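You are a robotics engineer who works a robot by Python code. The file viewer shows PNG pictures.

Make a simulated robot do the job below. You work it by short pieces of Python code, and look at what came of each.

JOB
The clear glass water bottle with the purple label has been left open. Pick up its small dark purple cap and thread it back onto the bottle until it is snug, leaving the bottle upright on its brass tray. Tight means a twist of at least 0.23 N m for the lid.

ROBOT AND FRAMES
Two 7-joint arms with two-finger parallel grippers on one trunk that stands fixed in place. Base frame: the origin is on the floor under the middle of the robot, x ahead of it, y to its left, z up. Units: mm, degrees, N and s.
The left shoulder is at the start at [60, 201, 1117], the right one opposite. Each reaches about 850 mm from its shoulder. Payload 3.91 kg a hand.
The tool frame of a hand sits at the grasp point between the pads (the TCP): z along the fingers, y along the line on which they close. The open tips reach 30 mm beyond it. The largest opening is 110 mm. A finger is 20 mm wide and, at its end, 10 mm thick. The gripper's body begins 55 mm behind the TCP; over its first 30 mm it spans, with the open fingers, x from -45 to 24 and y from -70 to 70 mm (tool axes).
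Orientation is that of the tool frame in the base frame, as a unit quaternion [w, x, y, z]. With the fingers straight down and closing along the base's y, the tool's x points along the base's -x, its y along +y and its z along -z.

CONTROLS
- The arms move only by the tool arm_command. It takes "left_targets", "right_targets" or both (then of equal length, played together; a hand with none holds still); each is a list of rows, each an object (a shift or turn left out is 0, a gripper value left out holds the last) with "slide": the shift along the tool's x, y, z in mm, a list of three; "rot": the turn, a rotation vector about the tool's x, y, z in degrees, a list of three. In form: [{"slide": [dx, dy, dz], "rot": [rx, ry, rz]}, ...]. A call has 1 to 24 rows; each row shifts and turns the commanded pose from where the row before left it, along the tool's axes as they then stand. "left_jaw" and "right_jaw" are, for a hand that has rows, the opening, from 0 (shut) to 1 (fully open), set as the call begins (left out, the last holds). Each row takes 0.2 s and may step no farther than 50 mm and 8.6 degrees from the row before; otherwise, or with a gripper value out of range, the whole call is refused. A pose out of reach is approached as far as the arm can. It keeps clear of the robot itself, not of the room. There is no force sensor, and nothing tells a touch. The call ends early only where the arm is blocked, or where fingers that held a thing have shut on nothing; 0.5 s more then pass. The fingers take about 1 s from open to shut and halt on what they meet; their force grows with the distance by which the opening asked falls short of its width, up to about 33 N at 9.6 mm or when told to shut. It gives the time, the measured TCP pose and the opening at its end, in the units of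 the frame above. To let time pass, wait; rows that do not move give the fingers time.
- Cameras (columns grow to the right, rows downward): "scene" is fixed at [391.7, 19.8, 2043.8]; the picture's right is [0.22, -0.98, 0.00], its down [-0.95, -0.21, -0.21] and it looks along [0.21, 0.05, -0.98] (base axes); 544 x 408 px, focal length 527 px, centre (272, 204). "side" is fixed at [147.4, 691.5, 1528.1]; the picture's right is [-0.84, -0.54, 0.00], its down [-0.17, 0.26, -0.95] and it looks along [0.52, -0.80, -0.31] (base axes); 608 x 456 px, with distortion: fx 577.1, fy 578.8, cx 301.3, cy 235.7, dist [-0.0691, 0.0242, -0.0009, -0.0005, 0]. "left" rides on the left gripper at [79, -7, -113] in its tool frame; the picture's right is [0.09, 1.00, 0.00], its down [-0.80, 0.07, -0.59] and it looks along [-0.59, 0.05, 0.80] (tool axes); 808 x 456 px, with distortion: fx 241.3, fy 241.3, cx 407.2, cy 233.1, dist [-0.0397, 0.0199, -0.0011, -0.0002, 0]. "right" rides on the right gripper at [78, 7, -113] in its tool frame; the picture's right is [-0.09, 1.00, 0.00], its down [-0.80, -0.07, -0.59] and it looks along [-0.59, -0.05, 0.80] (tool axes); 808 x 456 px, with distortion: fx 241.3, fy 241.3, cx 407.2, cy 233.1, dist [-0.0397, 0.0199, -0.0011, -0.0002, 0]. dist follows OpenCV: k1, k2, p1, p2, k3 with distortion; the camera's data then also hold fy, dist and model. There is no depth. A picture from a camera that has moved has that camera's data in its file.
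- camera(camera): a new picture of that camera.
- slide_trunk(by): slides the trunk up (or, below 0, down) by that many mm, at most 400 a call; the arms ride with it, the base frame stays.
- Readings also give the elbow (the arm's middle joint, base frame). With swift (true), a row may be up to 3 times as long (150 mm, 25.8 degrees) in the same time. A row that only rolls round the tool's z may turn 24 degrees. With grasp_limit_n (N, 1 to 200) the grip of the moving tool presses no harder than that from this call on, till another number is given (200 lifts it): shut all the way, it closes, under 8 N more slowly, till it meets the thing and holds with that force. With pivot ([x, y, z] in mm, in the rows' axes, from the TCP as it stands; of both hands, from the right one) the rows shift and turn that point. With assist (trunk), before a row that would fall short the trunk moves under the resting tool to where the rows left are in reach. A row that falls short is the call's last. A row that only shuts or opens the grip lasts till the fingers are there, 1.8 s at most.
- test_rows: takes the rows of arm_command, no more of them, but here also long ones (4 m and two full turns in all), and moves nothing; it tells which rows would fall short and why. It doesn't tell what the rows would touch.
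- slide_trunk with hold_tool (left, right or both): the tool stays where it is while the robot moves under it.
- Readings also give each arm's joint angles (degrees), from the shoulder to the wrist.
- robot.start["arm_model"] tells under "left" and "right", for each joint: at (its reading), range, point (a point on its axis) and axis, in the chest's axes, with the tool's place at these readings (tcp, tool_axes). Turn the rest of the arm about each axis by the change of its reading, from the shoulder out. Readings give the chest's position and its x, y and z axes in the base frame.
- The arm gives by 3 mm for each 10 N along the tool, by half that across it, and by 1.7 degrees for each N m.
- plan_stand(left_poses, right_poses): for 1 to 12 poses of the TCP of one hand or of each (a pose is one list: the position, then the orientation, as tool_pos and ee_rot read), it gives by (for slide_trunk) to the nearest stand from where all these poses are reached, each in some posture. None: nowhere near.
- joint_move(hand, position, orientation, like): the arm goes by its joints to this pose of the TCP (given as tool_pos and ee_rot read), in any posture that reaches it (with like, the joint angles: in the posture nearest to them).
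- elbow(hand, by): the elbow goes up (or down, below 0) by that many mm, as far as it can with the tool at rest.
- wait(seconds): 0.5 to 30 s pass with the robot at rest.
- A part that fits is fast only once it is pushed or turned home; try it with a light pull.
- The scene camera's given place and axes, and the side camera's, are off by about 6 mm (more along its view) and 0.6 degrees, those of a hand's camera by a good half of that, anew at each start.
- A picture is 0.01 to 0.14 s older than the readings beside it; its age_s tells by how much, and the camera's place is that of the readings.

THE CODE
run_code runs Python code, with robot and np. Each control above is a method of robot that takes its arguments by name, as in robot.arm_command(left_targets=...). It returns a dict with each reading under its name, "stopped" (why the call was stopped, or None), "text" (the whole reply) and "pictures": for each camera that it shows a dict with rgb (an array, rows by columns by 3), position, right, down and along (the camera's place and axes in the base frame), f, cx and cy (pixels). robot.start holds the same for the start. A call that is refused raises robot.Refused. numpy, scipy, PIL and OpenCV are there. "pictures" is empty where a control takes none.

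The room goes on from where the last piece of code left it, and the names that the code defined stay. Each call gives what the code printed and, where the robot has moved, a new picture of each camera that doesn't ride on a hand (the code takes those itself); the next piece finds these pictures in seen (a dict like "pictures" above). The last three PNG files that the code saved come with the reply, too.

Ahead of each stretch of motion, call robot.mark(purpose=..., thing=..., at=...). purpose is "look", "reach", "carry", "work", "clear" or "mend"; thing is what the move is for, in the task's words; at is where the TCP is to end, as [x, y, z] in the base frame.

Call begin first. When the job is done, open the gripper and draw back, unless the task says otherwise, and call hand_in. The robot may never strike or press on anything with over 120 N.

Request:
begin()

```text
The code runs in /workdir/runs/start0.
t: 0.0
left_tool_pos: [334.7, 172.2, 1368.0]
left_ee_rot: [0.0, 0.0, 1.0, 0.0]
left_finger_gap: 110.0
left_joint angles: [-43.8, 5.0, -11.1, 69.9, -17.6, 115.2, 26.4]
left_elbow: [80.0, 299.3, 1440.2]
right_tool_pos: [304.0, -53.8, 1367.8]
right_ee_rot: [-0.001, 0.0, 1.0, 0.0]
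right_finger_gap: 110.2
right_joint angles: [-63.9, 13.0, -17.7, 68.6, -10.8, 113.3, 43.1]
right_elbow: [92.8, -248.9, 1449.8]
trunk travel left (down, up): [-561.0, 29.0]
chest position: [2.3, 0.9, 1116.6]
chest axes: [[1.0, -0.0002, -0.001], [0.0002, 1.0, -0.0003], [0.001, 0.0003, 1.0]]
at 0 s; pictures: scene, side
```

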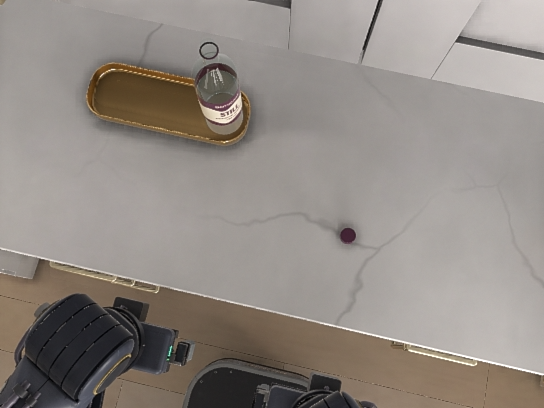

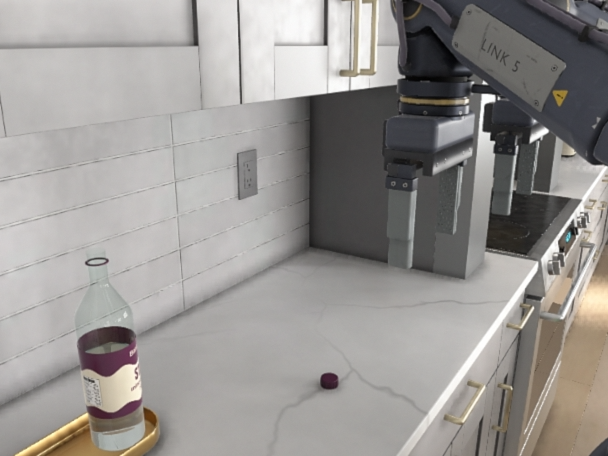

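```python
import cv2, json
from PIL import Image
S=robot.start
print(S.keys())
print(S['text'])
print(json.dumps(S['arm_model'],default=lambda o: np.asarray(o).tolist()))
for k,p in S['pictures'].items():
    print(k,{a:b for a,b in p.items() if a!='rgb'})
def crop(p,box,s,name):
    im=Image.fromarray(np.asarray(p['rgb']).astype(np.uint8)).crop(box)
    im=im.resize((im.width*s,im.height*s),Image.BICUBIC); im.save(name)
crop(S['pictures']['scene'],(170,25,280,160),7,'a.png')
crop(S['pictures']['side'],(50,230,180,456),5,'b.png')
```

```text
dict_keys(['stopped', 'text', 't', 'left_tool_pos', 'left_ee_rot', 'left_finger_gap', 'left_joint angles', 'left_elbow', 'right_tool_pos', 'right_ee_rot', 'right_finger_gap', 'right_joint angles', 'right_elbow', 'trunk travel left (down, up)', 'chest position', 'chest axes', 'pictures', 'arm_model'])
t: 0.0
left_tool_pos: [334.7, 172.2, 1368.0]
left_ee_rot: [0.0, 0.0, 1.0, 0.0]
left_finger_gap: 110.0
left_joint angles: [-43.8, 5.0, -11.1, 69.9, -17.6, 115.2, 26.4]
left_elbow: [80.0, 299.3, 1440.2]
right_tool_pos: [304.0, -53.8, 1367.8]
right_ee_rot: [-0.001, 0.0, 1.0, 0.0]
right_finger_gap: 110.2
right_joint angles: [-63.9, 13.0, -17.7, 68.6, -10.8, 113.3, 43.1]
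right_elbow: [92.8, -248.9, 1449.8]
trunk travel left (down, up): [-561.0, 29.0]
chest position: [2.3, 0.9, 1116.6]
chest axes: [[1.0, -0.0002, -0.001], [0.0002, 1.0, -0.0003], [0.001, 0.0003, 1.0]]
{"left": {"at": [-43.78, 4.98, -11.13, 69.92, -17.62, 115.16, 26.4], "range": [[-129.0, 129.0], [-84.0, 118.0], [-147.0, 147.0], [2.0, 152.0], [-164.0, 164.0], [-115.0, 115.0], [-172.0, 172.0]], "point": [[59.0, 145.9, -150.9], [58.9, 201.1, 0.3], [65.1, 230.0, 97.3], [79.7, 297.4, 323.7], [160.5, 257.1, 366.3], [332.2, 171.6, 456.9], [332.4, 171.6, 386.9]], "axis": [[-0.001, 0.3426, 0.9395], [0.6922, 0.6783, -0.2467], [-0.0616, -0.285, -0.9566], [0.5403, 0.7963, -0.272], [-0.8094, 0.4033, -0.4269], [0.4452, 0.8954, 0.0019], [-0.0025, -0.0008, 1.0]], "slides": [false, false, false, false, false, false, false], "tcp": [332.7, 171.7, 251.9], "tool_axes": [[-1.0, 0.0006, -0.0025], [0.0006, 1.0, 0.0008], [0.0025, 0.0008, -1.0]]}, "right": {"at": [-63.92, 12.99, -17.67, 68.57, -10.75, 113.29, 43.13], "range": [[-129.0, 129.0], [-84.0, 118.0], [-147.0, 147.0], [2.0, 152.0], [-164.0, 164.0], [-115.0, 115.0], [-172.0, 172.0]], "point": [[59.0, -146.5, -150.9], [58.9, -201.7, 0.2], [68.8, -216.4, 100.1], [91.9, -250.6, 333.0], [158.8, -187.9, 372.7], [300.8, -54.7, 456.9], [300.9, -54.7, 386.8]], "axis": [[0.001, 0.3432, -0.9393], [-0.8983, 0.413, 0.15], [0.0979, -0.1447, 0.9846], [-0.7259, 0.6664, 0.1701], [0.6695, 0.6279, 0.3968], [-0.6838, 0.7297, -0.0012], [0.002, 0.0002, -1.0]], "slides": [false, false, false, false, false, false, false], "tcp": [301.2, -54.7, 251.8], "tool_axes": [[-1.0, -0.0001, -0.002], [-0.0001, 1.0, 0.0002], [0.002, 0.0002, -1.0]]}}
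scene {'position': array([ 391.7,   19.8, 2043.8]), 'right': array([ 0.2185, -0.9758,  0.    ]), 'down': array([-0.9533, -0.2135, -0.2135]), 'along': array([ 0.2083,  0.0466, -0.9769]), 'f': 526.9, 'cx': 272.0, 'cy': 204.0, 'age_s': 0.045}
right {'position': array([ 226.4,  -45.4, 1480.9]), 'right': array([ 0.0875,  0.9962, -0.0014]), 'down': array([ 0.8012, -0.0695,  0.5942]), 'along': array([ 0.5919, -0.0531, -0.8042]), 'f': 241.3, 'cx': 407.2, 'cy': 233.1, 'fy': 241.3, 'dist': array([-0.0397,  0.0199, -0.0011, -0.0002,  0.    ]), 'model': 'radial', 'age_s': 0.048}
left {'position': array([ 257.7,  166.5, 1479. ]), 'right': array([-0.0877,  0.9962,  0.0014]), 'down': array([0.8012, 0.0697, 0.5944]), 'along': array([ 0.592 ,  0.0532, -0.8041]), 'f': 241.3, 'cx': 407.2, 'cy': 233.1, 'fy': 241.3, 'dist': array([-0.0397,  0.0199, -0.0011, -0.0002,  0.    ]), 'model': 'radial', 'age_s': 0.053}
side {'position': array([ 147.4,  691.5, 1528.1]), 'right': array([-0.8396, -0.5433,  0.    ]), 'down': array([-0.1708,  0.2639, -0.9493]), 'along': array([ 0.5157, -0.797 , -0.3143]), 'f': 577.1, 'cx': 301.3, 'cy': 235.7, 'fy': 578.8, 'dist': array([-0.0691,  0.0242, -0.0009, -0.0005,  0.    ]), 'model': 'radial', 'age_s': 0.045}
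at 0 s; pictures: a.png, b.png
```

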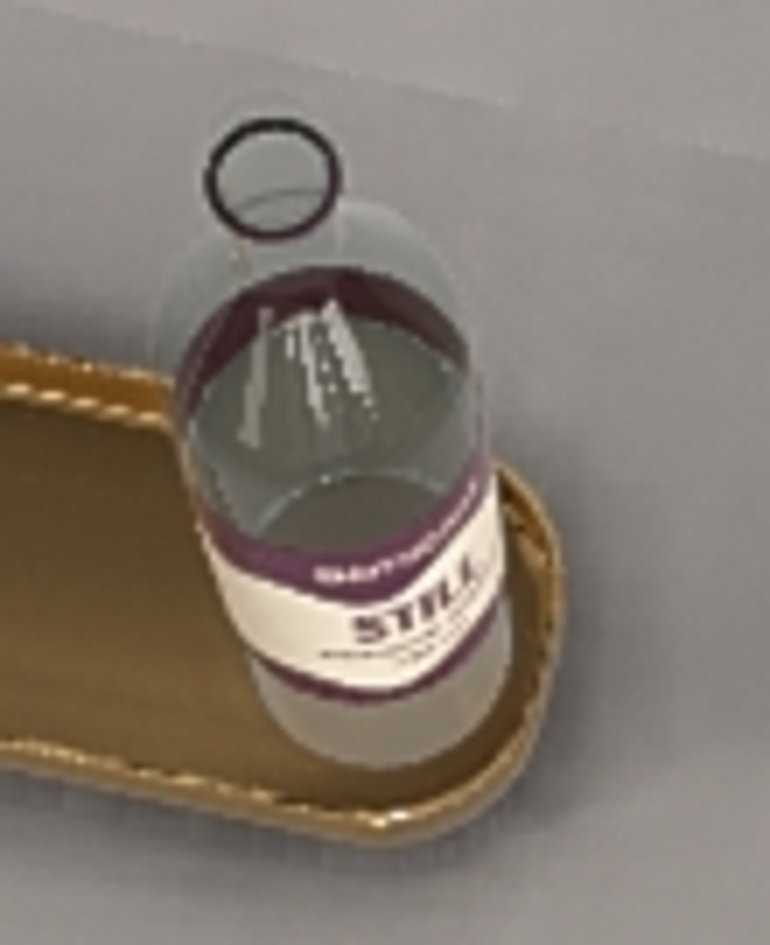

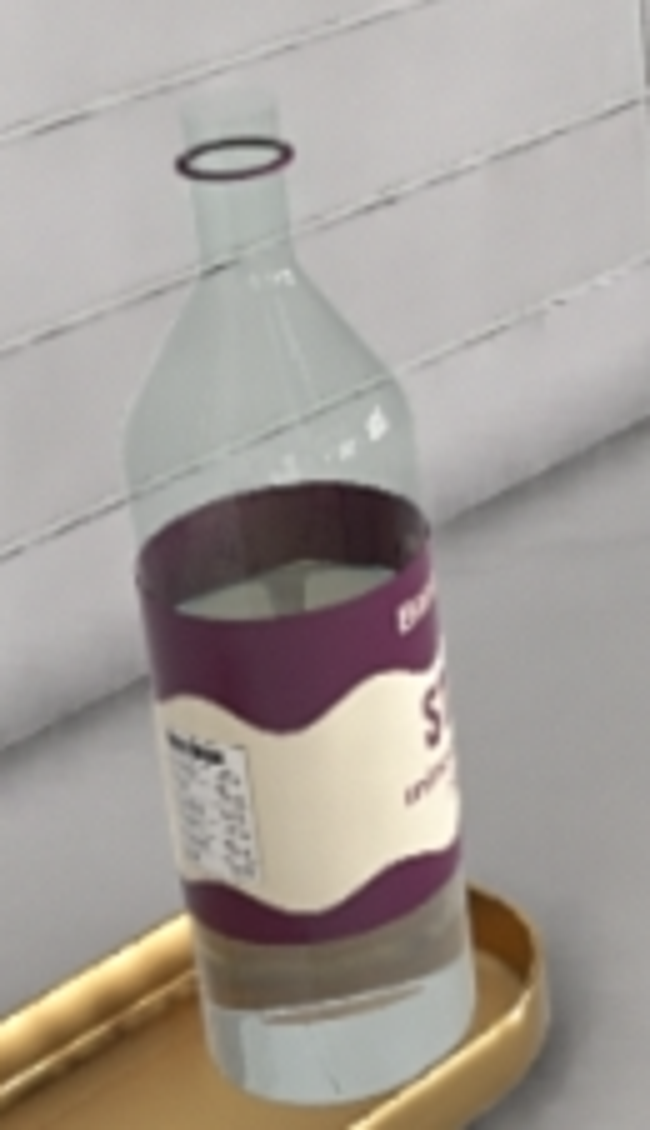

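```python
P0=S['pictures']
def K(p): return np.array([[p['f'],0,p['cx']],[0,p.get('fy',p['f']),p['cy']],[0,0,1.]])
def D(p): return np.asarray(p.get('dist',np.zeros(5)),float)
def Rc(p): return np.array([p['right'],p['down'],p['along']],float)
def ray(p,uv):
    n=cv2.undistortPointsIter(np.array([[uv]],float),K(p),D(p),None,None,(3,100,1e-9))[0,0]
    d=Rc(p).T@np.array([n[0],n[1],1]); return np.array(p['position'],float),d/np.linalg.norm(d)
def proj(p,X):
    X=np.atleast_2d(np.array(X,float)); c=(X-p['position'])@Rc(p).T
    return cv2.projectPoints(c,np.zeros(3),np.zeros(3),K(p),D(p))[0][:,0]
def tri(rs):
    A=np.zeros((3,3));b=np.zeros(3)
    for o,d in rs:
        M=np.eye(3)-np.outer(d,d);A+=M;b+=M@o
    X=np.linalg.solve(A,b)
    return X,[float(np.linalg.norm(np.cross(X-o,d))) for o,d in rs]
def onz(p,uv,z):
    o,d=ray(p,uv); return o+d*(z-o[2])/d[2]
ring=tri([ray(P0['scene'],(170+273/7-.5,25+180/7-.5)),ray(P0['side'],(50+235/5-.5,230+159/5-.5))])
print(ring)
print(tri([ray(P0['scene'],(348,235)),ray(P0['side'],(329,377))]))
for h in ('left','right'):
    Image.fromarray(P0[h]['rgb']).resize((1616,912),Image.BICUBIC).save(h+'.png')
a=Image.fromarray(P0['scene']['rgb']).crop((328,215,368,255)).resize((600,600),Image.BICUBIC)
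b=Image.fromarray(P0['side']['rgb']).crop((309,360,349,400)).resize((600,600),Image.BICUBIC)
Image.fromarray(np.hstack([a,b])).save('c.png')
```

```text
(array([ 794.95993717,  218.28089739, 1242.35962409]), [0.014373224397564414, 0.014373224397704918])
(array([594.89052258, -96.16691732, 960.24071552]), [2.1629013546816376, 2.1629013546812805])
at 0 s; pictures: left.png, right.png, c.png
```

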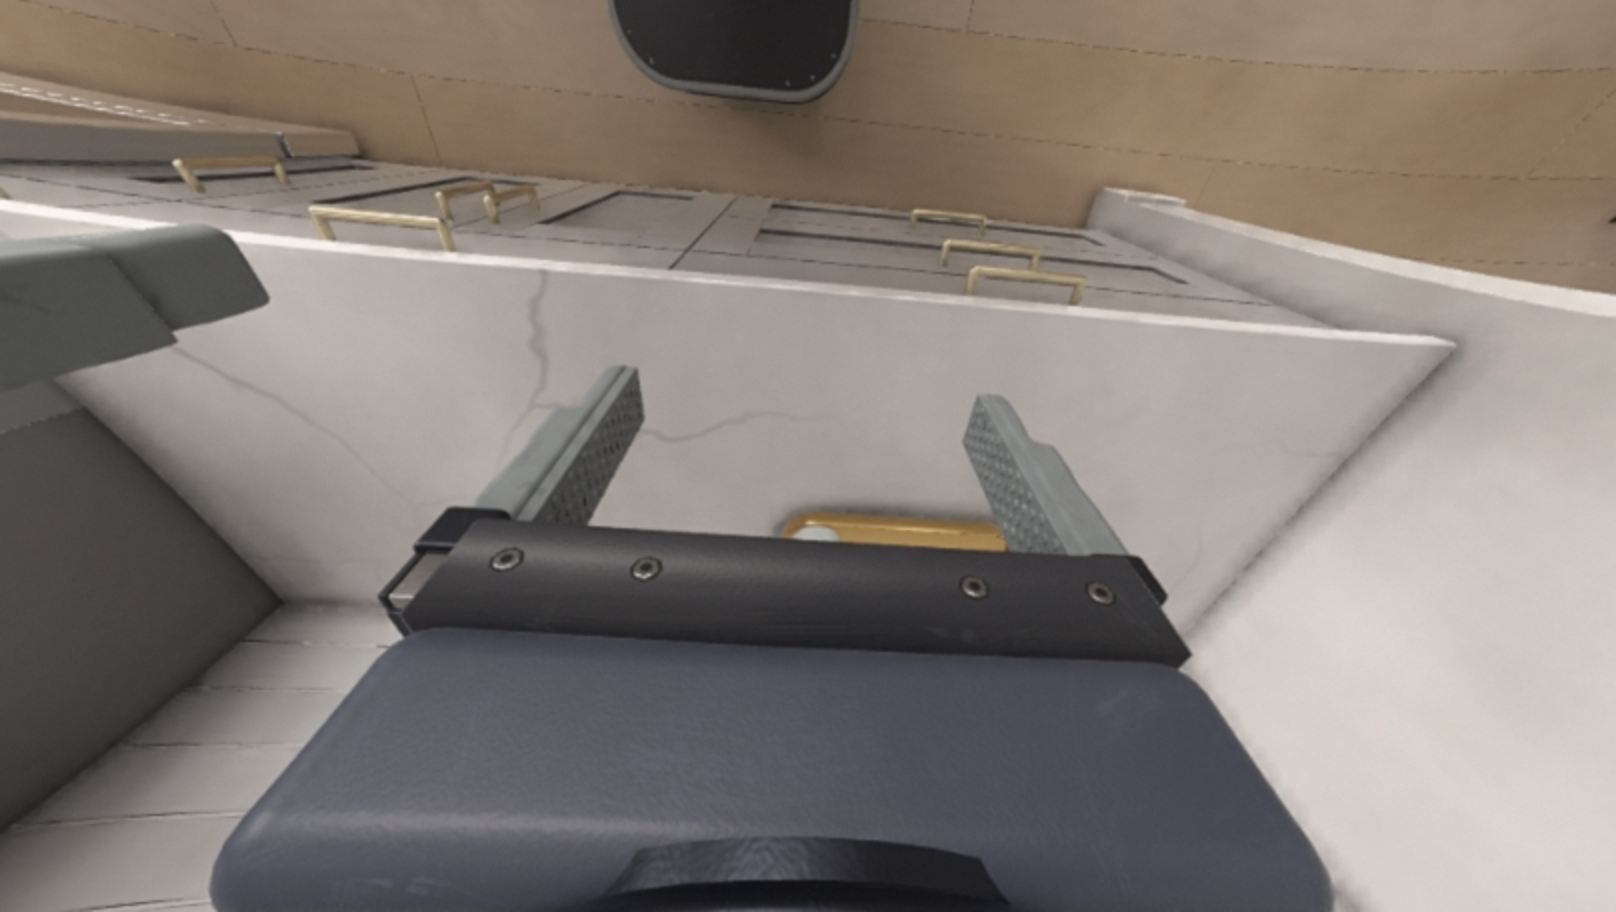

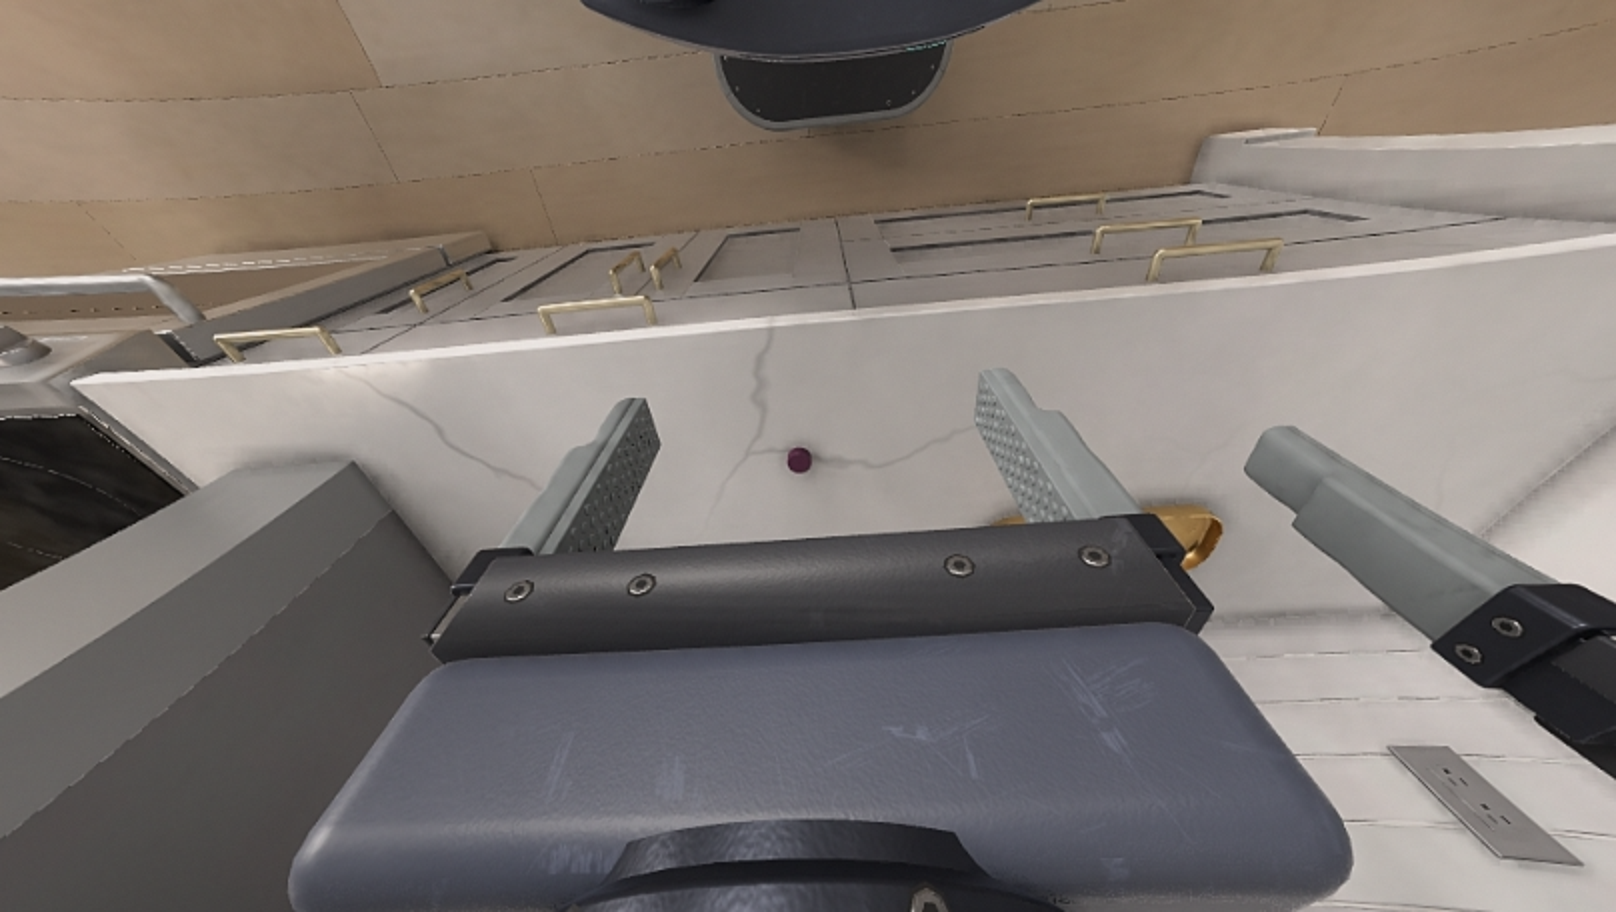

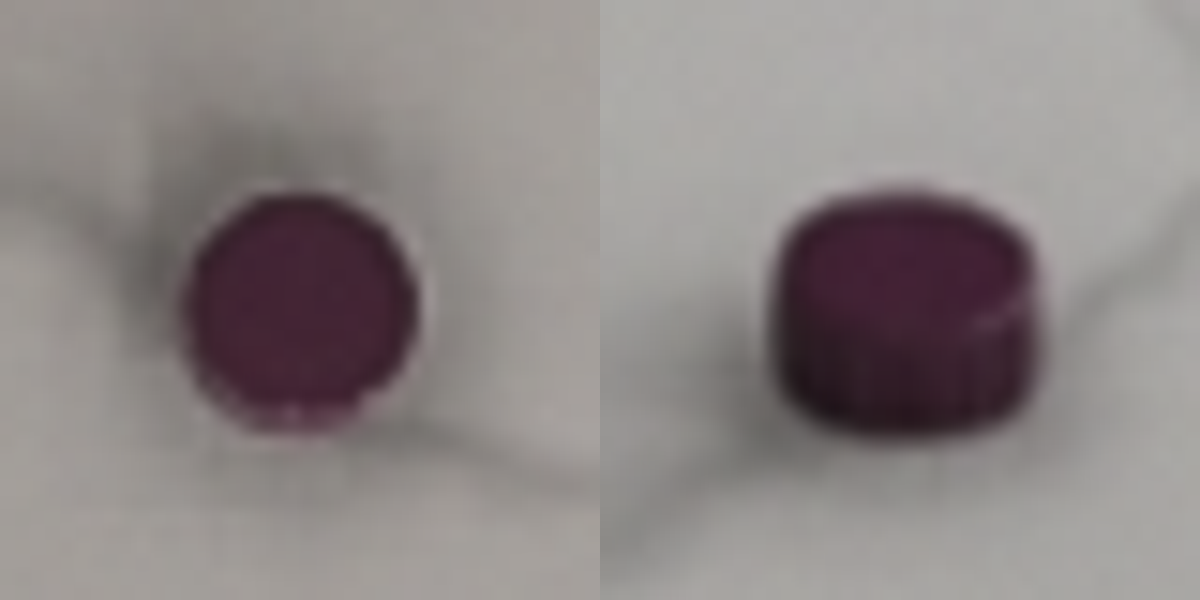

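```python
def plane(p,a,b):
    o,d1=ray(p,a);_,d2=ray(p,b);n=np.cross(d1,d2);return o,n/np.linalg.norm(n)
def hit(pl,r):
    o,d=r;return o+d*((pl[0]-o)@pl[1])/(d@pl[1])
pl=plane(P0['scene'],(289,49),(543,102))
for uv in [(0,138),(201,109),(328,93),(395,85)]: print('cab',hit(pl,ray(P0['side'],uv)))
pl=plane(P0['scene'],(0,249),(543,374))
for uv in [(398,455),(536,263)]: print('counter edge',hit(pl,ray(P0['side'],uv)))
for uv in [(0,408),(180,312),(308,247)]: print('wall',onz(P0['side'],uv,945))
print(tri([ray(P0['scene'],(347.6,235.1)),ray(P0['side'],(329,380.3)),ray(P0['right'],(399.3,229.7))]))
for uv in [(727,172),(600,312)]: print('left wall',onz(P0['left'],uv,945))
Image.fromarray(P0['scene']['rgb']).resize((1632,1224),Image.BICUBIC).save('a.png')
Image.fromarray(P0['side']['rgb']).resize((1824,1368),Image.BICUBIC).save('b.png')
```

```text
cab [ 720.16728209  371.77824393 1440.67311194]
cab [ 718.10426624   71.59334991 1442.002889  ]
cab [ 717.0967504  -282.86108916 1440.93751432]
cab [ 716.34838182 -592.13189149 1439.76677357]
counter edge [406.1846243   28.70025401 957.27629727]
counter edge [ 404.72288488 -909.87261589  956.55922504]
wall [1028.13824596  279.71264595  945.        ]
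wall [1035.61781364 -166.38480947  945.        ]
wall [1027.94268378 -706.80271224  945.        ]
(array([596.91495398, -97.90491572, 954.09037991]), [3.3281038652170305, 2.006676208539589, 3.9968306090469925])
left wall [410.59946555 931.12617073 945.        ]
left wall [954.64087037 952.10838148 945.        ]
at 0 s; pictures: a.png, b.png
```

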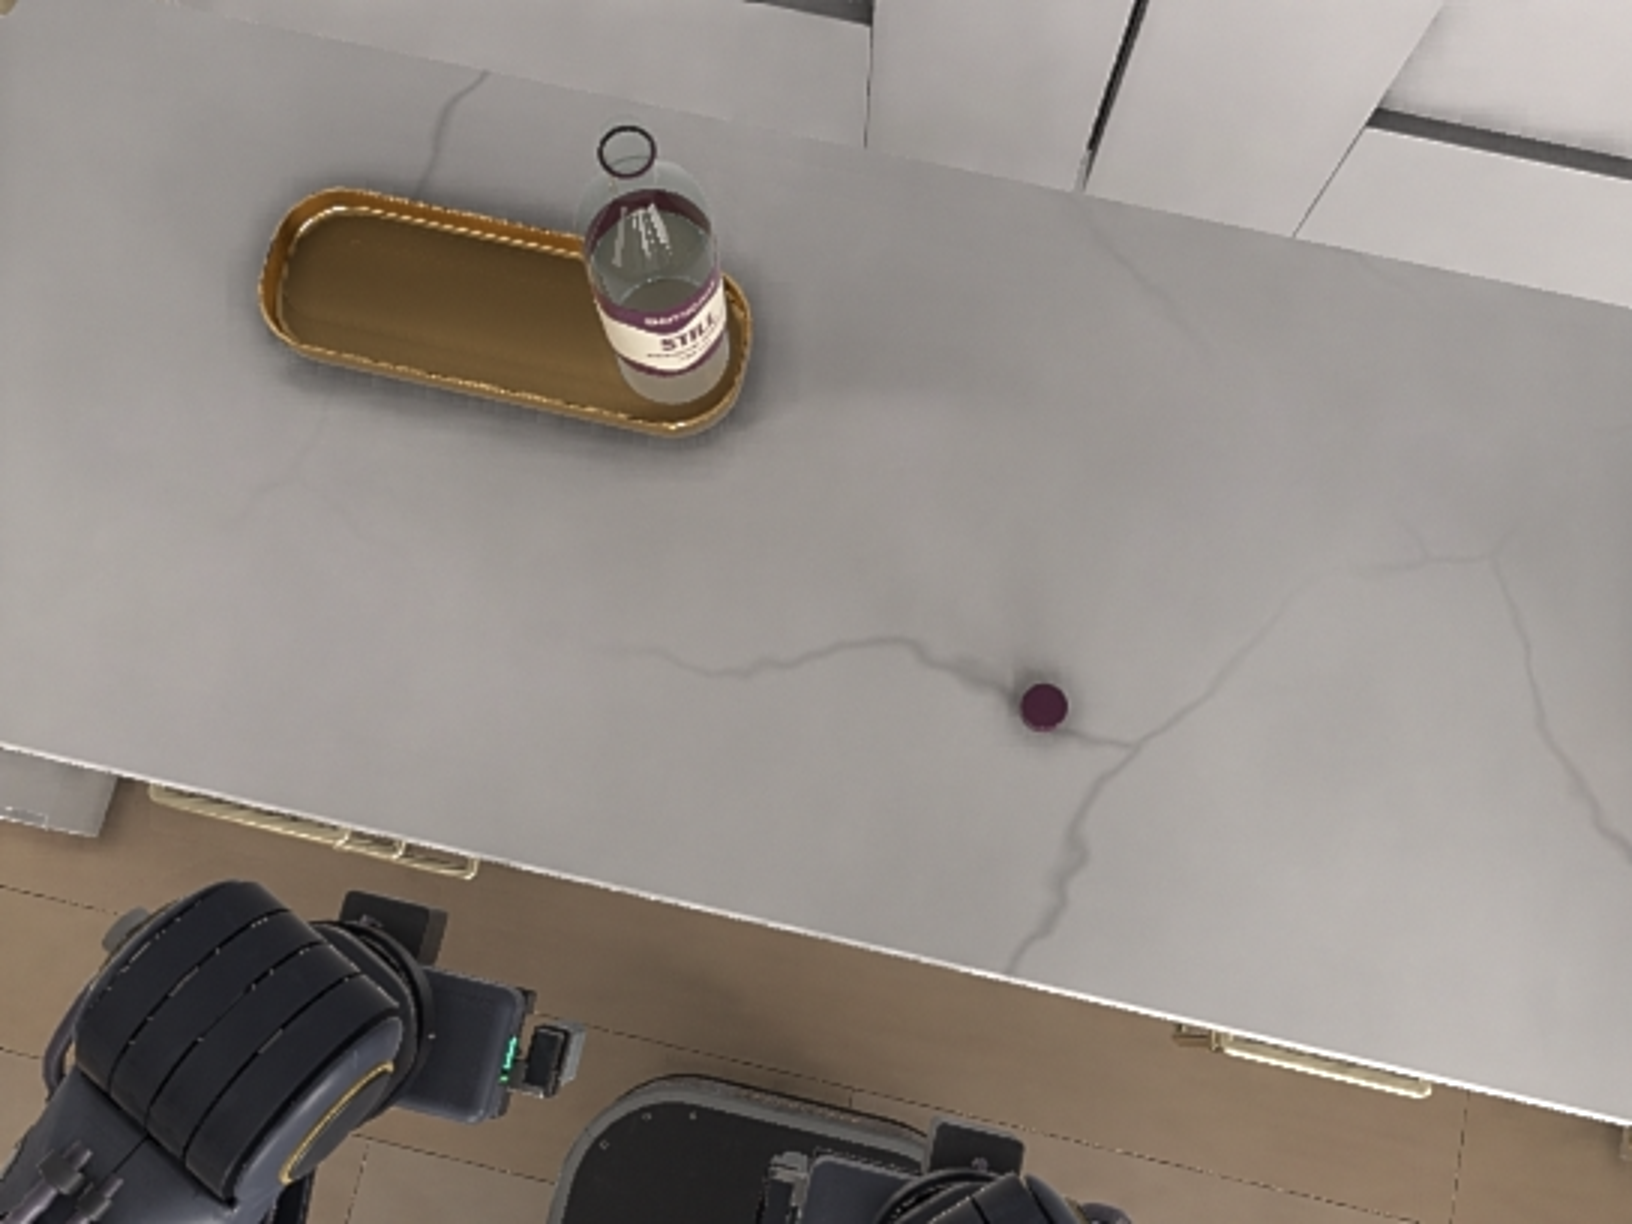

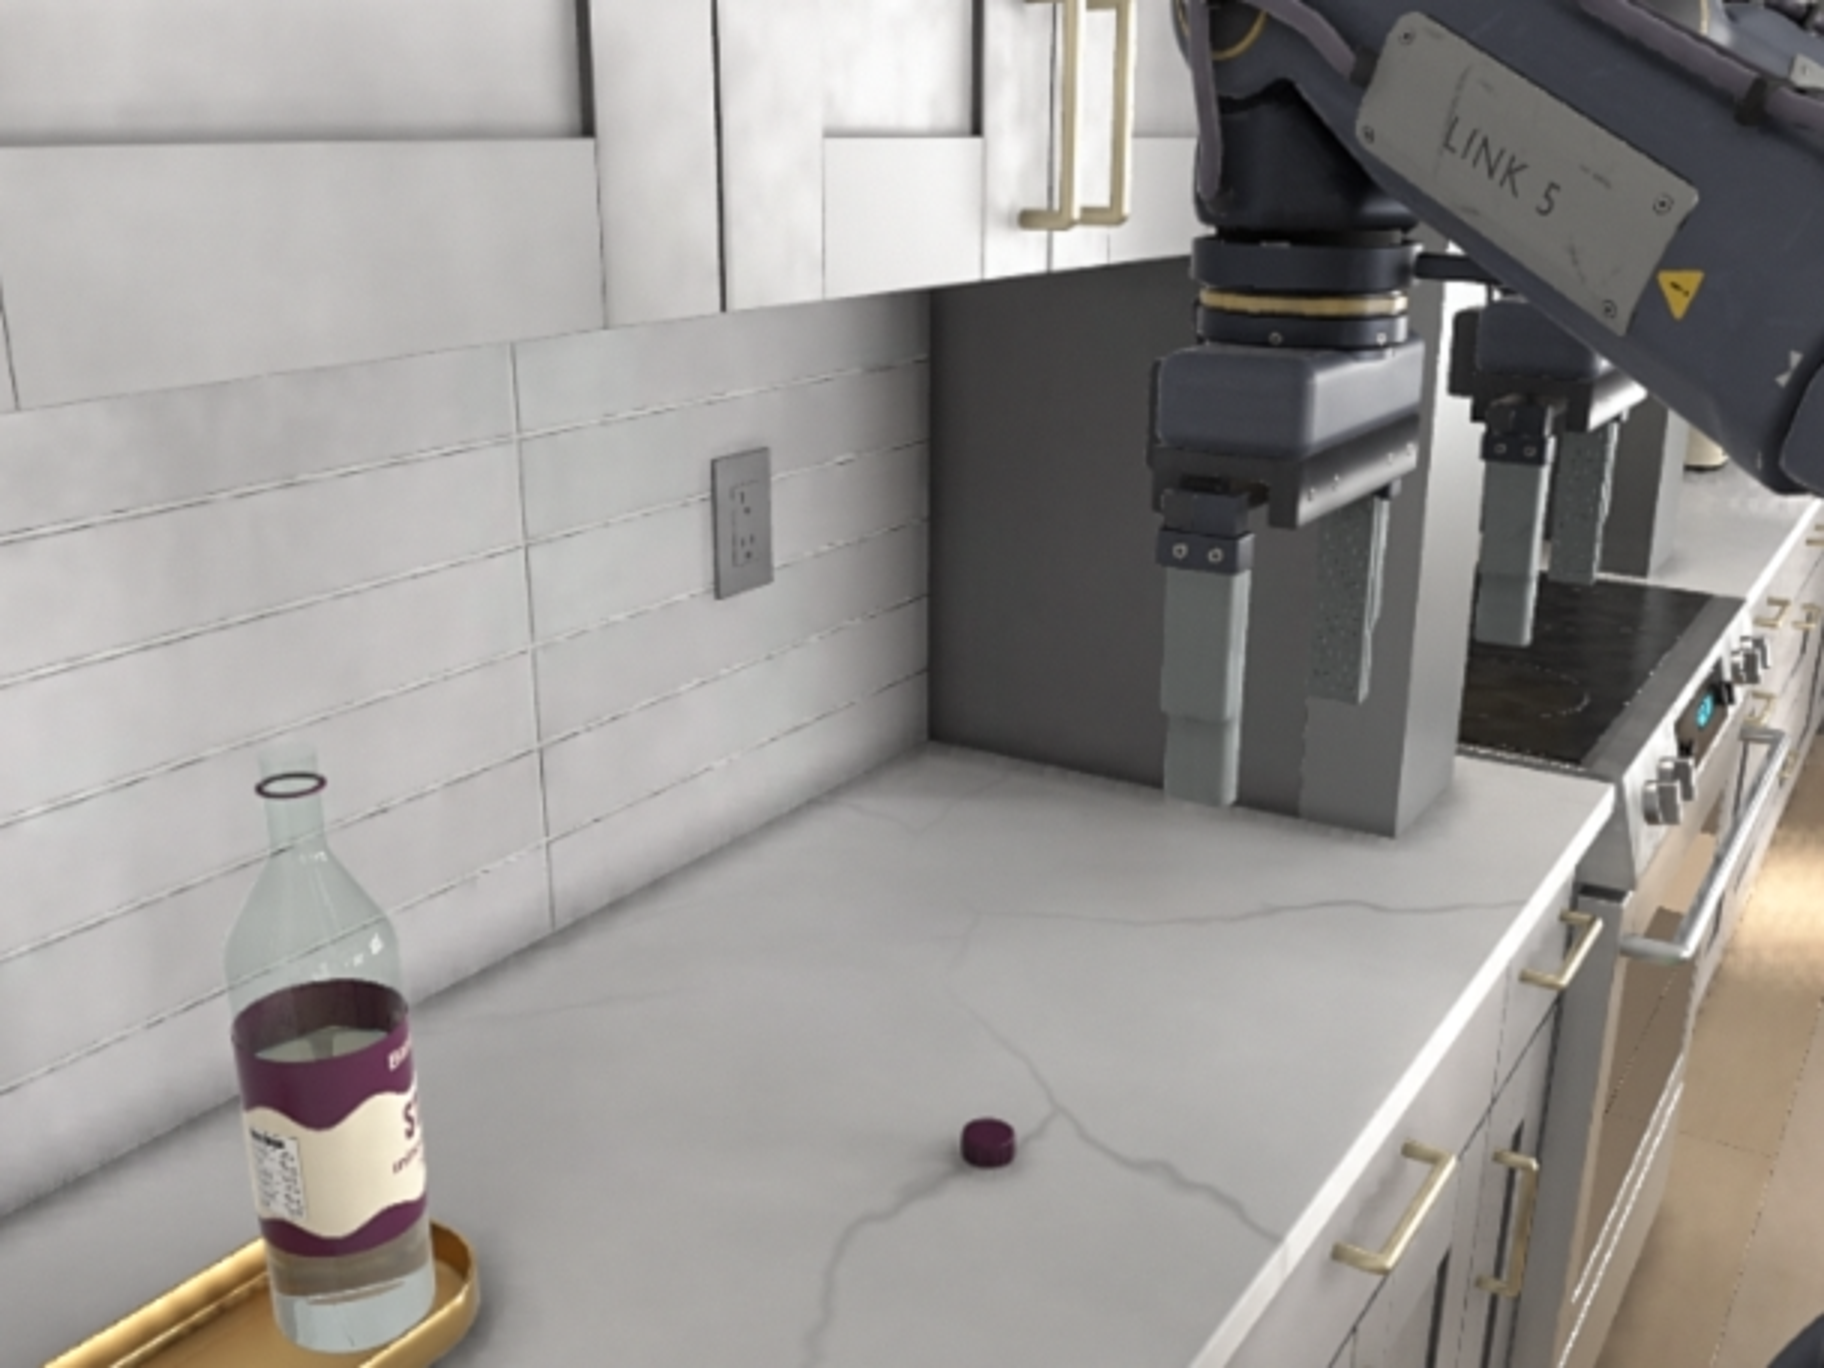

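```python
from scipy.spatial.transform import Rotation as Rot, Slerp
from scipy.optimize import least_squares
def q2R(q): return Rot.from_quat([q[1],q[2],q[3],q[0]]).as_matrix()
def R2q(R):
    q=Rot.from_matrix(R).as_quat(); return [float(q[3]),float(q[0]),float(q[1]),float(q[2])]
def Rz(a): return Rot.from_euler('z',a,degrees=True).as_matrix()
def Ry(a): return Rot.from_euler('y',a,degrees=True).as_matrix()
Rdown=np.diag([-1.,1,-1])
def Rside(az,pitch=0): return Rz(az)@Ry(-(90-pitch))@Rdown
def avgpic(c,n=8):
    ps=[robot.camera(camera=c) for _ in range(n)]
    p=dict(ps[-1]['pictures'][c]); p['rgb']=np.mean([q['pictures'][c]['rgb'].astype(float) for q in ps],0)
    p['read']={k:v for k,v in ps[-1].items() if k not in('pictures',)}
    return p
A0={c:avgpic(c,4) for c in ('scene','side','left','right')}
print(A0['right']['read'])
def zoom(p,box,s,gain=None):
    a=np.asarray(p['rgb'],np.float32)[box[1]:box[3],box[0]:box[2]]
    a=cv2.resize(a,None,fx=s,fy=s,interpolation=cv2.INTER_CUBIC)
    if gain: a=(a-gain[0])*255/(gain[1]-gain[0])
    return np.ascontiguousarray(np.clip(a,0,255).astype(np.uint8))
Image.fromarray(np.hstack([zoom(A0['right'],(260,180,345,290),9),zoom(A0['right'],(475,170,560,280),9)])).save('a.png')
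Image.fromarray(np.hstack([zoom(A0['left'],(250,170,335,280),9),zoom(A0['left'],(470,180,555,290),9)])).save('b.png')
# bottle profile from side picture
ax=ring[0]
def prof(p,uv):
    o,d=ray(p,uv); t=((ax-o)[:2]@d[:2])/(d[:2]@d[:2]); X=o+t*d
    return round(float(d[0]*(X-ax)[1]-d[1]*(X-ax)[0])/np.linalg.norm(d[:2]),1),round(X[2],1)
for u,v in [(182,100),(275,92),(176,165),(295,152),(200,260),(292,245),(124,450),(412,410),(136,575),(432,530),(187,905),(462,860),(212,1060),(477,1010)]:
    print((u,v),prof(P0['side'],(50+u/5-.5,230+v/5-.5)))
print(robot.plan_stand(right_poses=[[795,218,1100]+R2q(Rside(30))])['text'])
print(robot.plan_stand(left_poses=[[795,218,1100]+R2q(Rside(-35)),[490,0,1100]+R2q(Rside(-45))],right_poses=[[597,-98,980]+R2q(Rz(90)@Rdown),[490,0,1320]+R2q(Rz(190)@Rdown)])['text'])
```

```text
{'stopped': None, 'text': 'taken', 'taken': ''}
(182, 100) (np.float64(12.0), np.float64(1261.4))
(275, 92) (np.float64(-12.7), np.float64(1260.7))
(176, 165) (np.float64(15.8), np.float64(1242.8))
(295, 152) (np.float64(-16.3), np.float64(1242.4))
(200, 260) (np.float64(12.6), np.float64(1213.8))
(292, 245) (np.float64(-12.6), np.float64(1214.7))
(124, 450) (np.float64(39.7), np.float64(1160.0))
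(412, 410) (np.float64(-40.6), np.float64(1159.3))
(136, 575) (np.float64(41.3), np.float64(1120.4))
(432, 530) (np.float64(-42.7), np.float64(1119.7))
(187, 905) (np.float64(40.8), np.float64(1007.9))
(462, 860) (np.float64(-40.8), np.float64(1005.0))
(212, 1060) (np.float64(40.5), np.float64(951.1))
(477, 1010) (np.float64(-40.2), np.float64(949.1))
by: None
by: None
at 0 s; pictures: scene, side, a.png, b.png
```

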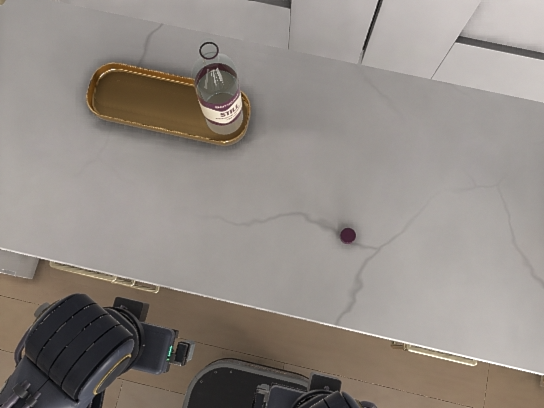

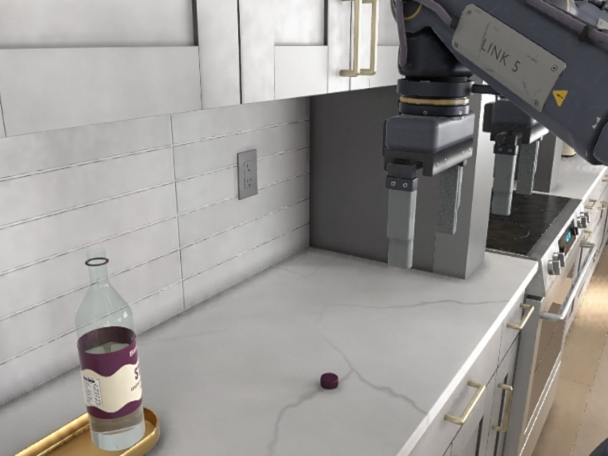

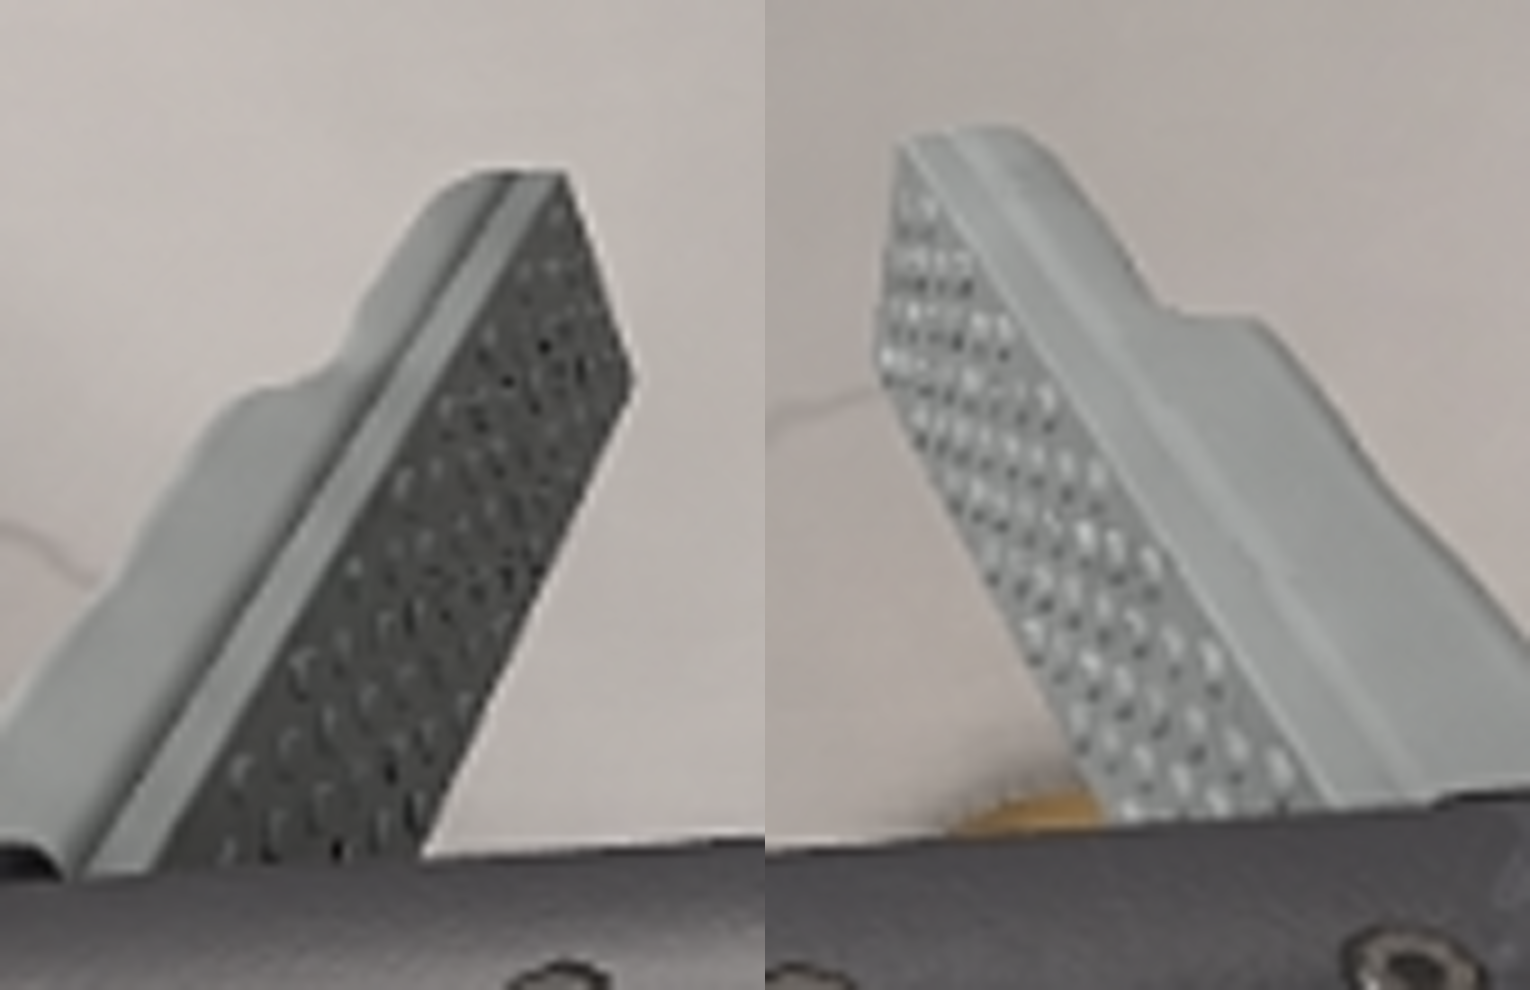

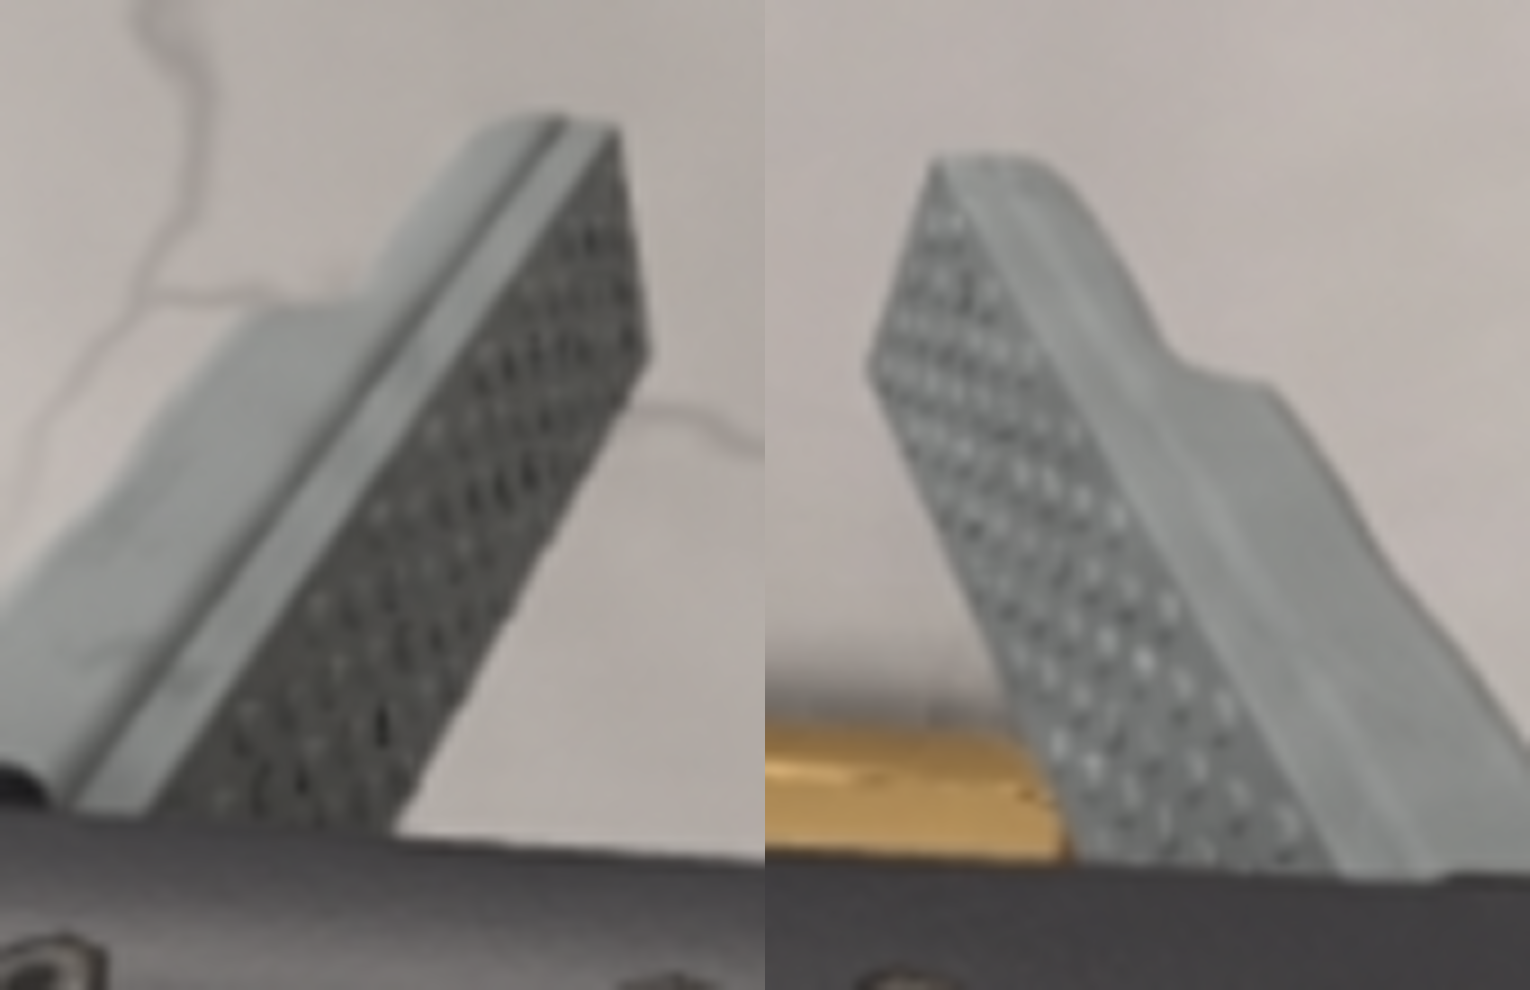

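```python
def ps(h,p,R): return robot.plan_stand(**{h+'_poses':[list(map(float,p))+R2q(R)]})['text']
print('R hold',[ (d,ps('right',np.array([795,218,1100])-d*np.array([.87,.5,0]),Rside(30))) for d in (10,20,30,50)])
for az in (0,-15,-25,-35,-45): print('L tray',az,ps('left',[795,218,1100],Rside(az)))
for p in ([490,0],[490,-50],[520,0],[480,50]):
    print('L',p,[(az,ps('left',p+[1100],Rside(az))) for az in (-25,-35,-45,-60,-75)])
    for z in (1280,1320):
        print('R',p,z,[(a,ps('right',p+[z],Rz(a)@Rdown)) for a in (190,90,30,-100)])
print('cap',[(a,ps('right',[597,-98,980],Rz(a)@Rdown)) for a in (180,90,0)])
# hand camera calibration
CAM={}
pix={'right':[(260+566/9,180+172/9),(260+636/9,180+378/9),(475+(899-765)/9,170+141/9),(475+(872-765)/9,170+365/9)],
     'left':[(250+619/9,170+126/9),(250+652/9,170+355/9),(470+(935-765)/9,180+157/9),(470+(866-765)/9,180+372/9)]}
for h in ('right','left'):
    p=P0[h];Rt=q2R(S[h+'_ee_rot']);t=np.array(S[h+'_tool_pos'])
    c=Rt.T@(p['position']-t);R=Rc(p)@Rt
    pt=dict(p);pt.update(position=c,right=R[0],down=R[1],along=R[2])
    uv=np.array(pix[h])-.5
    X=np.array([[10,-55,30],[-10,-55,30],[10,55,30],[-10,55,30.]])
    print(h,c,R,proj(pt,X)-uv)
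    def mk(x):
        q=dict(pt);RR=Rot.from_rotvec(np.radians(x[3:6])).as_matrix()@R;q.update(position=c+x[:3],right=RR[0],down=RR[1],along=RR[2]);return q
    def f(x):
        XX=X.copy();XX[:,0]*=(10+x[6])/10
        return np.r_[((proj(mk(x),XX)-uv)/.3).ravel(),x[:3]/3,x[3:6]/.3,x[6]/1]
    r=least_squares(f,np.zeros(7));print(r.x.round(2),r.fun.round(1))
    CAM[h]=mk(r.x);CAM[h+'0']=pt
```

```text
R hold [(10, 'by: None'), (20, 'by: None'), (30, 'by: 0.0'), (50, 'by: 0.0')]
L tray 0 by: 0.0
L tray -15 by: 0.0
L tray -25 by: 0.0
L tray -35 by: 0.0
L tray -45 by: 0.0
L [490, 0] [(-25, 'by: 0.0'), (-35, 'by: 0.0'), (-45, 'by: 0.0'), (-60, 'by: 0.0'), (-75, 'by: 0.0')]
R [490, 0] 1280 [(190, 'by: 0.0'), (90, 'by: 0.0'), (30, 'by: 0.0'), (-100, 'by: 0.0')]
R [490, 0] 1320 [(190, 'by: None'), (90, 'by: None'), (30, 'by: None'), (-100, 'by: None')]
L [490, -50] [(-25, 'by: 0.0'), (-35, 'by: 0.0'), (-45, 'by: 0.0'), (-60, 'by: 0.0'), (-75, 'by: 0.0')]
R [490, -50] 1280 [(190, 'by: 0.0'), (90, 'by: 0.0'), (30, 'by: 0.0'), (-100, 'by: 0.0')]
R [490, -50] 1320 [(190, 'by: 0.0'), (90, 'by: 0.0'), (30, 'by: 0.0'), (-100, 'by: 0.0')]
L [520, 0] [(-25, 'by: 0.0'), (-35, 'by: 0.0'), (-45, 'by: 0.0'), (-60, 'by: 0.0'), (-75, 'by: 0.0')]
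R [520, 0] 1280 [(190, 'by: None'), (90, 'by: None'), (30, 'by: None'), (-100, 'by: None')]
R [520, 0] 1320 [(190, 'by: None'), (90, 'by: None'), (30, 'by: None'), (-100, 'by: None')]
L [480, 50] [(-25, 'by: 0.0'), (-35, 'by: 0.0'), (-45, 'by: 0.0'), (-60, 'by: 0.0'), (-75, 'by: 0.0')]
R [480, 50] 1280 [(190, 'by: 0.0'), (90, 'by: 0.0'), (30, 'by: 0.0'), (-100, 'by: 0.0')]
R [480, 50] 1320 [(190, 'by: None'), (90, 'by: None'), (30, 'by: None'), (-100, 'by: None')]
cap [(180, 'by: 0.0'), (90, 'by: 0.0'), (0, 'by: 0.0')]
right [  77.82604457    8.4        -112.94457396] [[-0.08750262  0.9962      0.001225  ]
 [-0.80001    -0.0695     -0.59580121]
 [-0.59350721 -0.0531      0.80301459]] [[-1.64151127 -5.70586745]
 [-1.03504891 -3.24932376]
 [ 0.40916311 -5.80120352]
 [ 0.11060979 -3.49469325]]
[ 3.07  0.03  0.32 -0.06  0.04 -0.03 -0.69] [ 0.2 -0.3 -0.2  0.3  0.   0.2  0.  -0.2  1.   0.   0.1 -0.2  0.1 -0.1
 -0.7]
left [  77.    -5.7 -111. ] [[ 0.0877  0.9962 -0.0014]
 [-0.8012  0.0697 -0.5944]
 [-0.592   0.0532  0.8041]] [[ 0.91672259 -3.97184029]
 [ 0.96278572 -1.84736272]
 [ 2.35759576 -3.66572045]
 [ 1.74436764 -1.88058289]]
[ 2.03  0.83  0.07 -0.03 -0.01  0.01 -0.59] [ 0.2 -0.2 -0.2  0.2 -0.1  0.1  0.1 -0.1  0.7  0.3  0.  -0.1 -0.   0.
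 -0.6]
at 0 s; pictures: scene, side
```

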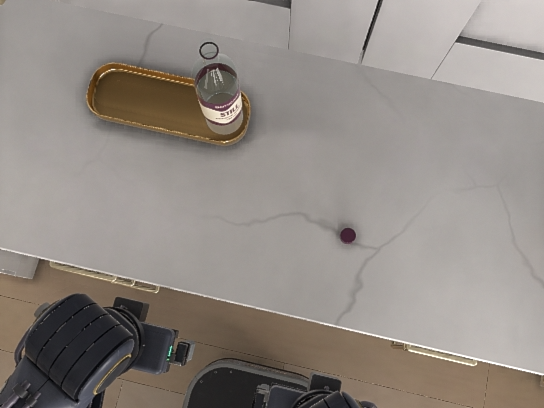

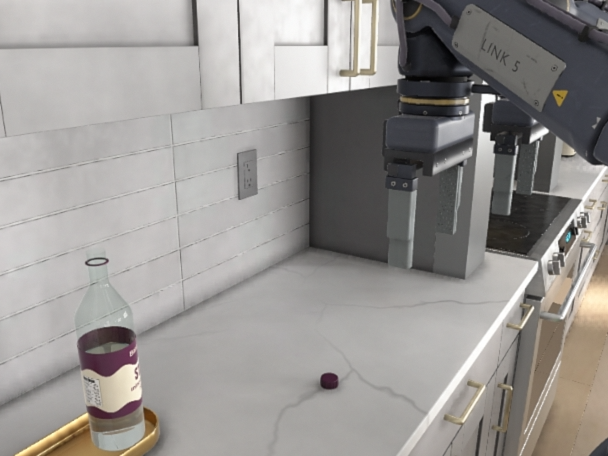

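```python
print({c:A0[c]['position'] for c in ('left','right')})
ST=dict(S)
def meas(h): return np.array(ST[h+'_tool_pos'],float),q2R(ST[h+'_ee_rot'])
CMD={h:meas(h) for h in('left','right')}
def ease(n,a=.3):
    t=(np.arange(n)+.5)/n; v=np.minimum(1,np.minimum(t,1-t)/a+.15); s=np.cumsum(v); return s/s[-1]
def bez(pts,s):
    pts=[np.array(p,float) for p in pts]
    def ev(u):
        q=pts
        while len(q)>1:q=[a*(1-u)+b*u for a,b in zip(q,q[1:])]
        return q[0]
    U=np.linspace(0,1,400);X=np.array([ev(u) for u in U]);L=np.r_[0,np.cumsum(np.linalg.norm(np.diff(X,axis=0),axis=1))]
    if L[-1]<1e-6: return [pts[0] for _ in s]
    return [ev(u) for u in np.interp(np.array(s)*L[-1],L,U)]
def path(start,pts,R1,n,a=.3):
    s=ease(n,a);P=bez([start[0]]+list(pts),s)
    sl=Slerp([0,1],Rot.from_matrix([start[1],R1]))
    return [(p,sl(min(1,u)).as_matrix()) for p,u in zip(P,s)]
def rows(start,poses):
    p,R=start;out=[]
    for q,Q in poses:
        out.append({'slide':[round(float(x),3) for x in R.T@(q-p)],'rot':[round(float(x),4) for x in np.degrees(Rot.from_matrix(R.T@Q).as_rotvec())]});p,R=q,Q
    return out
def lim(r): return round(max(np.linalg.norm(x['slide']) for x in r),1),round(max(np.linalg.norm(x['rot']) for x in r),1)
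def test(**kw):
    a={h+'_targets':rows(CMD[h],v) for h,v in kw.items()}
    print({k:lim(v) for k,v in a.items()});r=robot.test_rows(**a);print(r['text']);return r
def go(left=None,right=None,**kw):
    global ST
    d={h:v for h,v in(('left',left),('right',right)) if v}
    r=robot.arm_command(**{h+'_targets':rows(CMD[h],v) for h,v in d.items()},**kw)
    ST=r
    for h,v in d.items(): CMD[h]=v[-1]
    print(r['text'],'\nstopped:',r['stopped'])
    for h in('left','right'):
        p,R=meas(h);print(h,'err',(p-CMD[h][0]).round(1),np.degrees(Rot.from_matrix(R@CMD[h][1].T).as_rotvec()).round(2))
    return r
AZ0=-8
B=np.array([795,218,1110.]);dirb=Rside(AZ0)[:,2]
Lpre=B-110*dirb
pL=path(CMD['left'],[[480,250,1200],Lpre-90*dirb,Lpre],Rside(AZ0),18)
C=np.array([596,-97,955.])
pR=path(CMD['right'],[[480,-85,1290],[596,-97,1150],[596,-97,1045]],Rz(100)@Rdown,18)
r=test(left=pL,right=pR)
print(r.keys())
W=np.array([485,-50.])
r=test(left=pL[1::2]+[(B,Rside(AZ0)),(B+[0,0,50],Rside(AZ0)),(np.r_[W,1140],Rside(-45)),(np.r_[W,1105],Rside(-45))])
r=test(right=pR[1::2]+[(np.array([596,-97,980]),Rz(100)@Rdown),(np.array([560,-85,1200]),Rz(150)@Rdown),(np.r_[W,1330],Rz(185)@Rdown),(np.r_[W,1280],Rz(185)@Rdown),(np.r_[W,1278],Rz(30)@Rdown),(np.r_[W,1275],Rz(-135)@Rdown)])
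```

```text
{'left': array([ 257.7,  166.5, 1479. ]), 'right': array([ 226.4,  -45.4, 1480.9])}
{'left_targets': (np.float64(32.2), np.float64(6.4)), 'right_targets': (np.float64(32.4), np.float64(7.1))}
every row is in reach
dict_keys(['stopped', 'text', 'every row is in reach', 'pictures'])
{'left_targets': (np.float64(410.3), np.float64(37.0))}
every row is in reach
{'right_targets': (np.float64(223.2), np.float64(165.0))}
every row is in reach
at 0 s; pictures: scene, side
```

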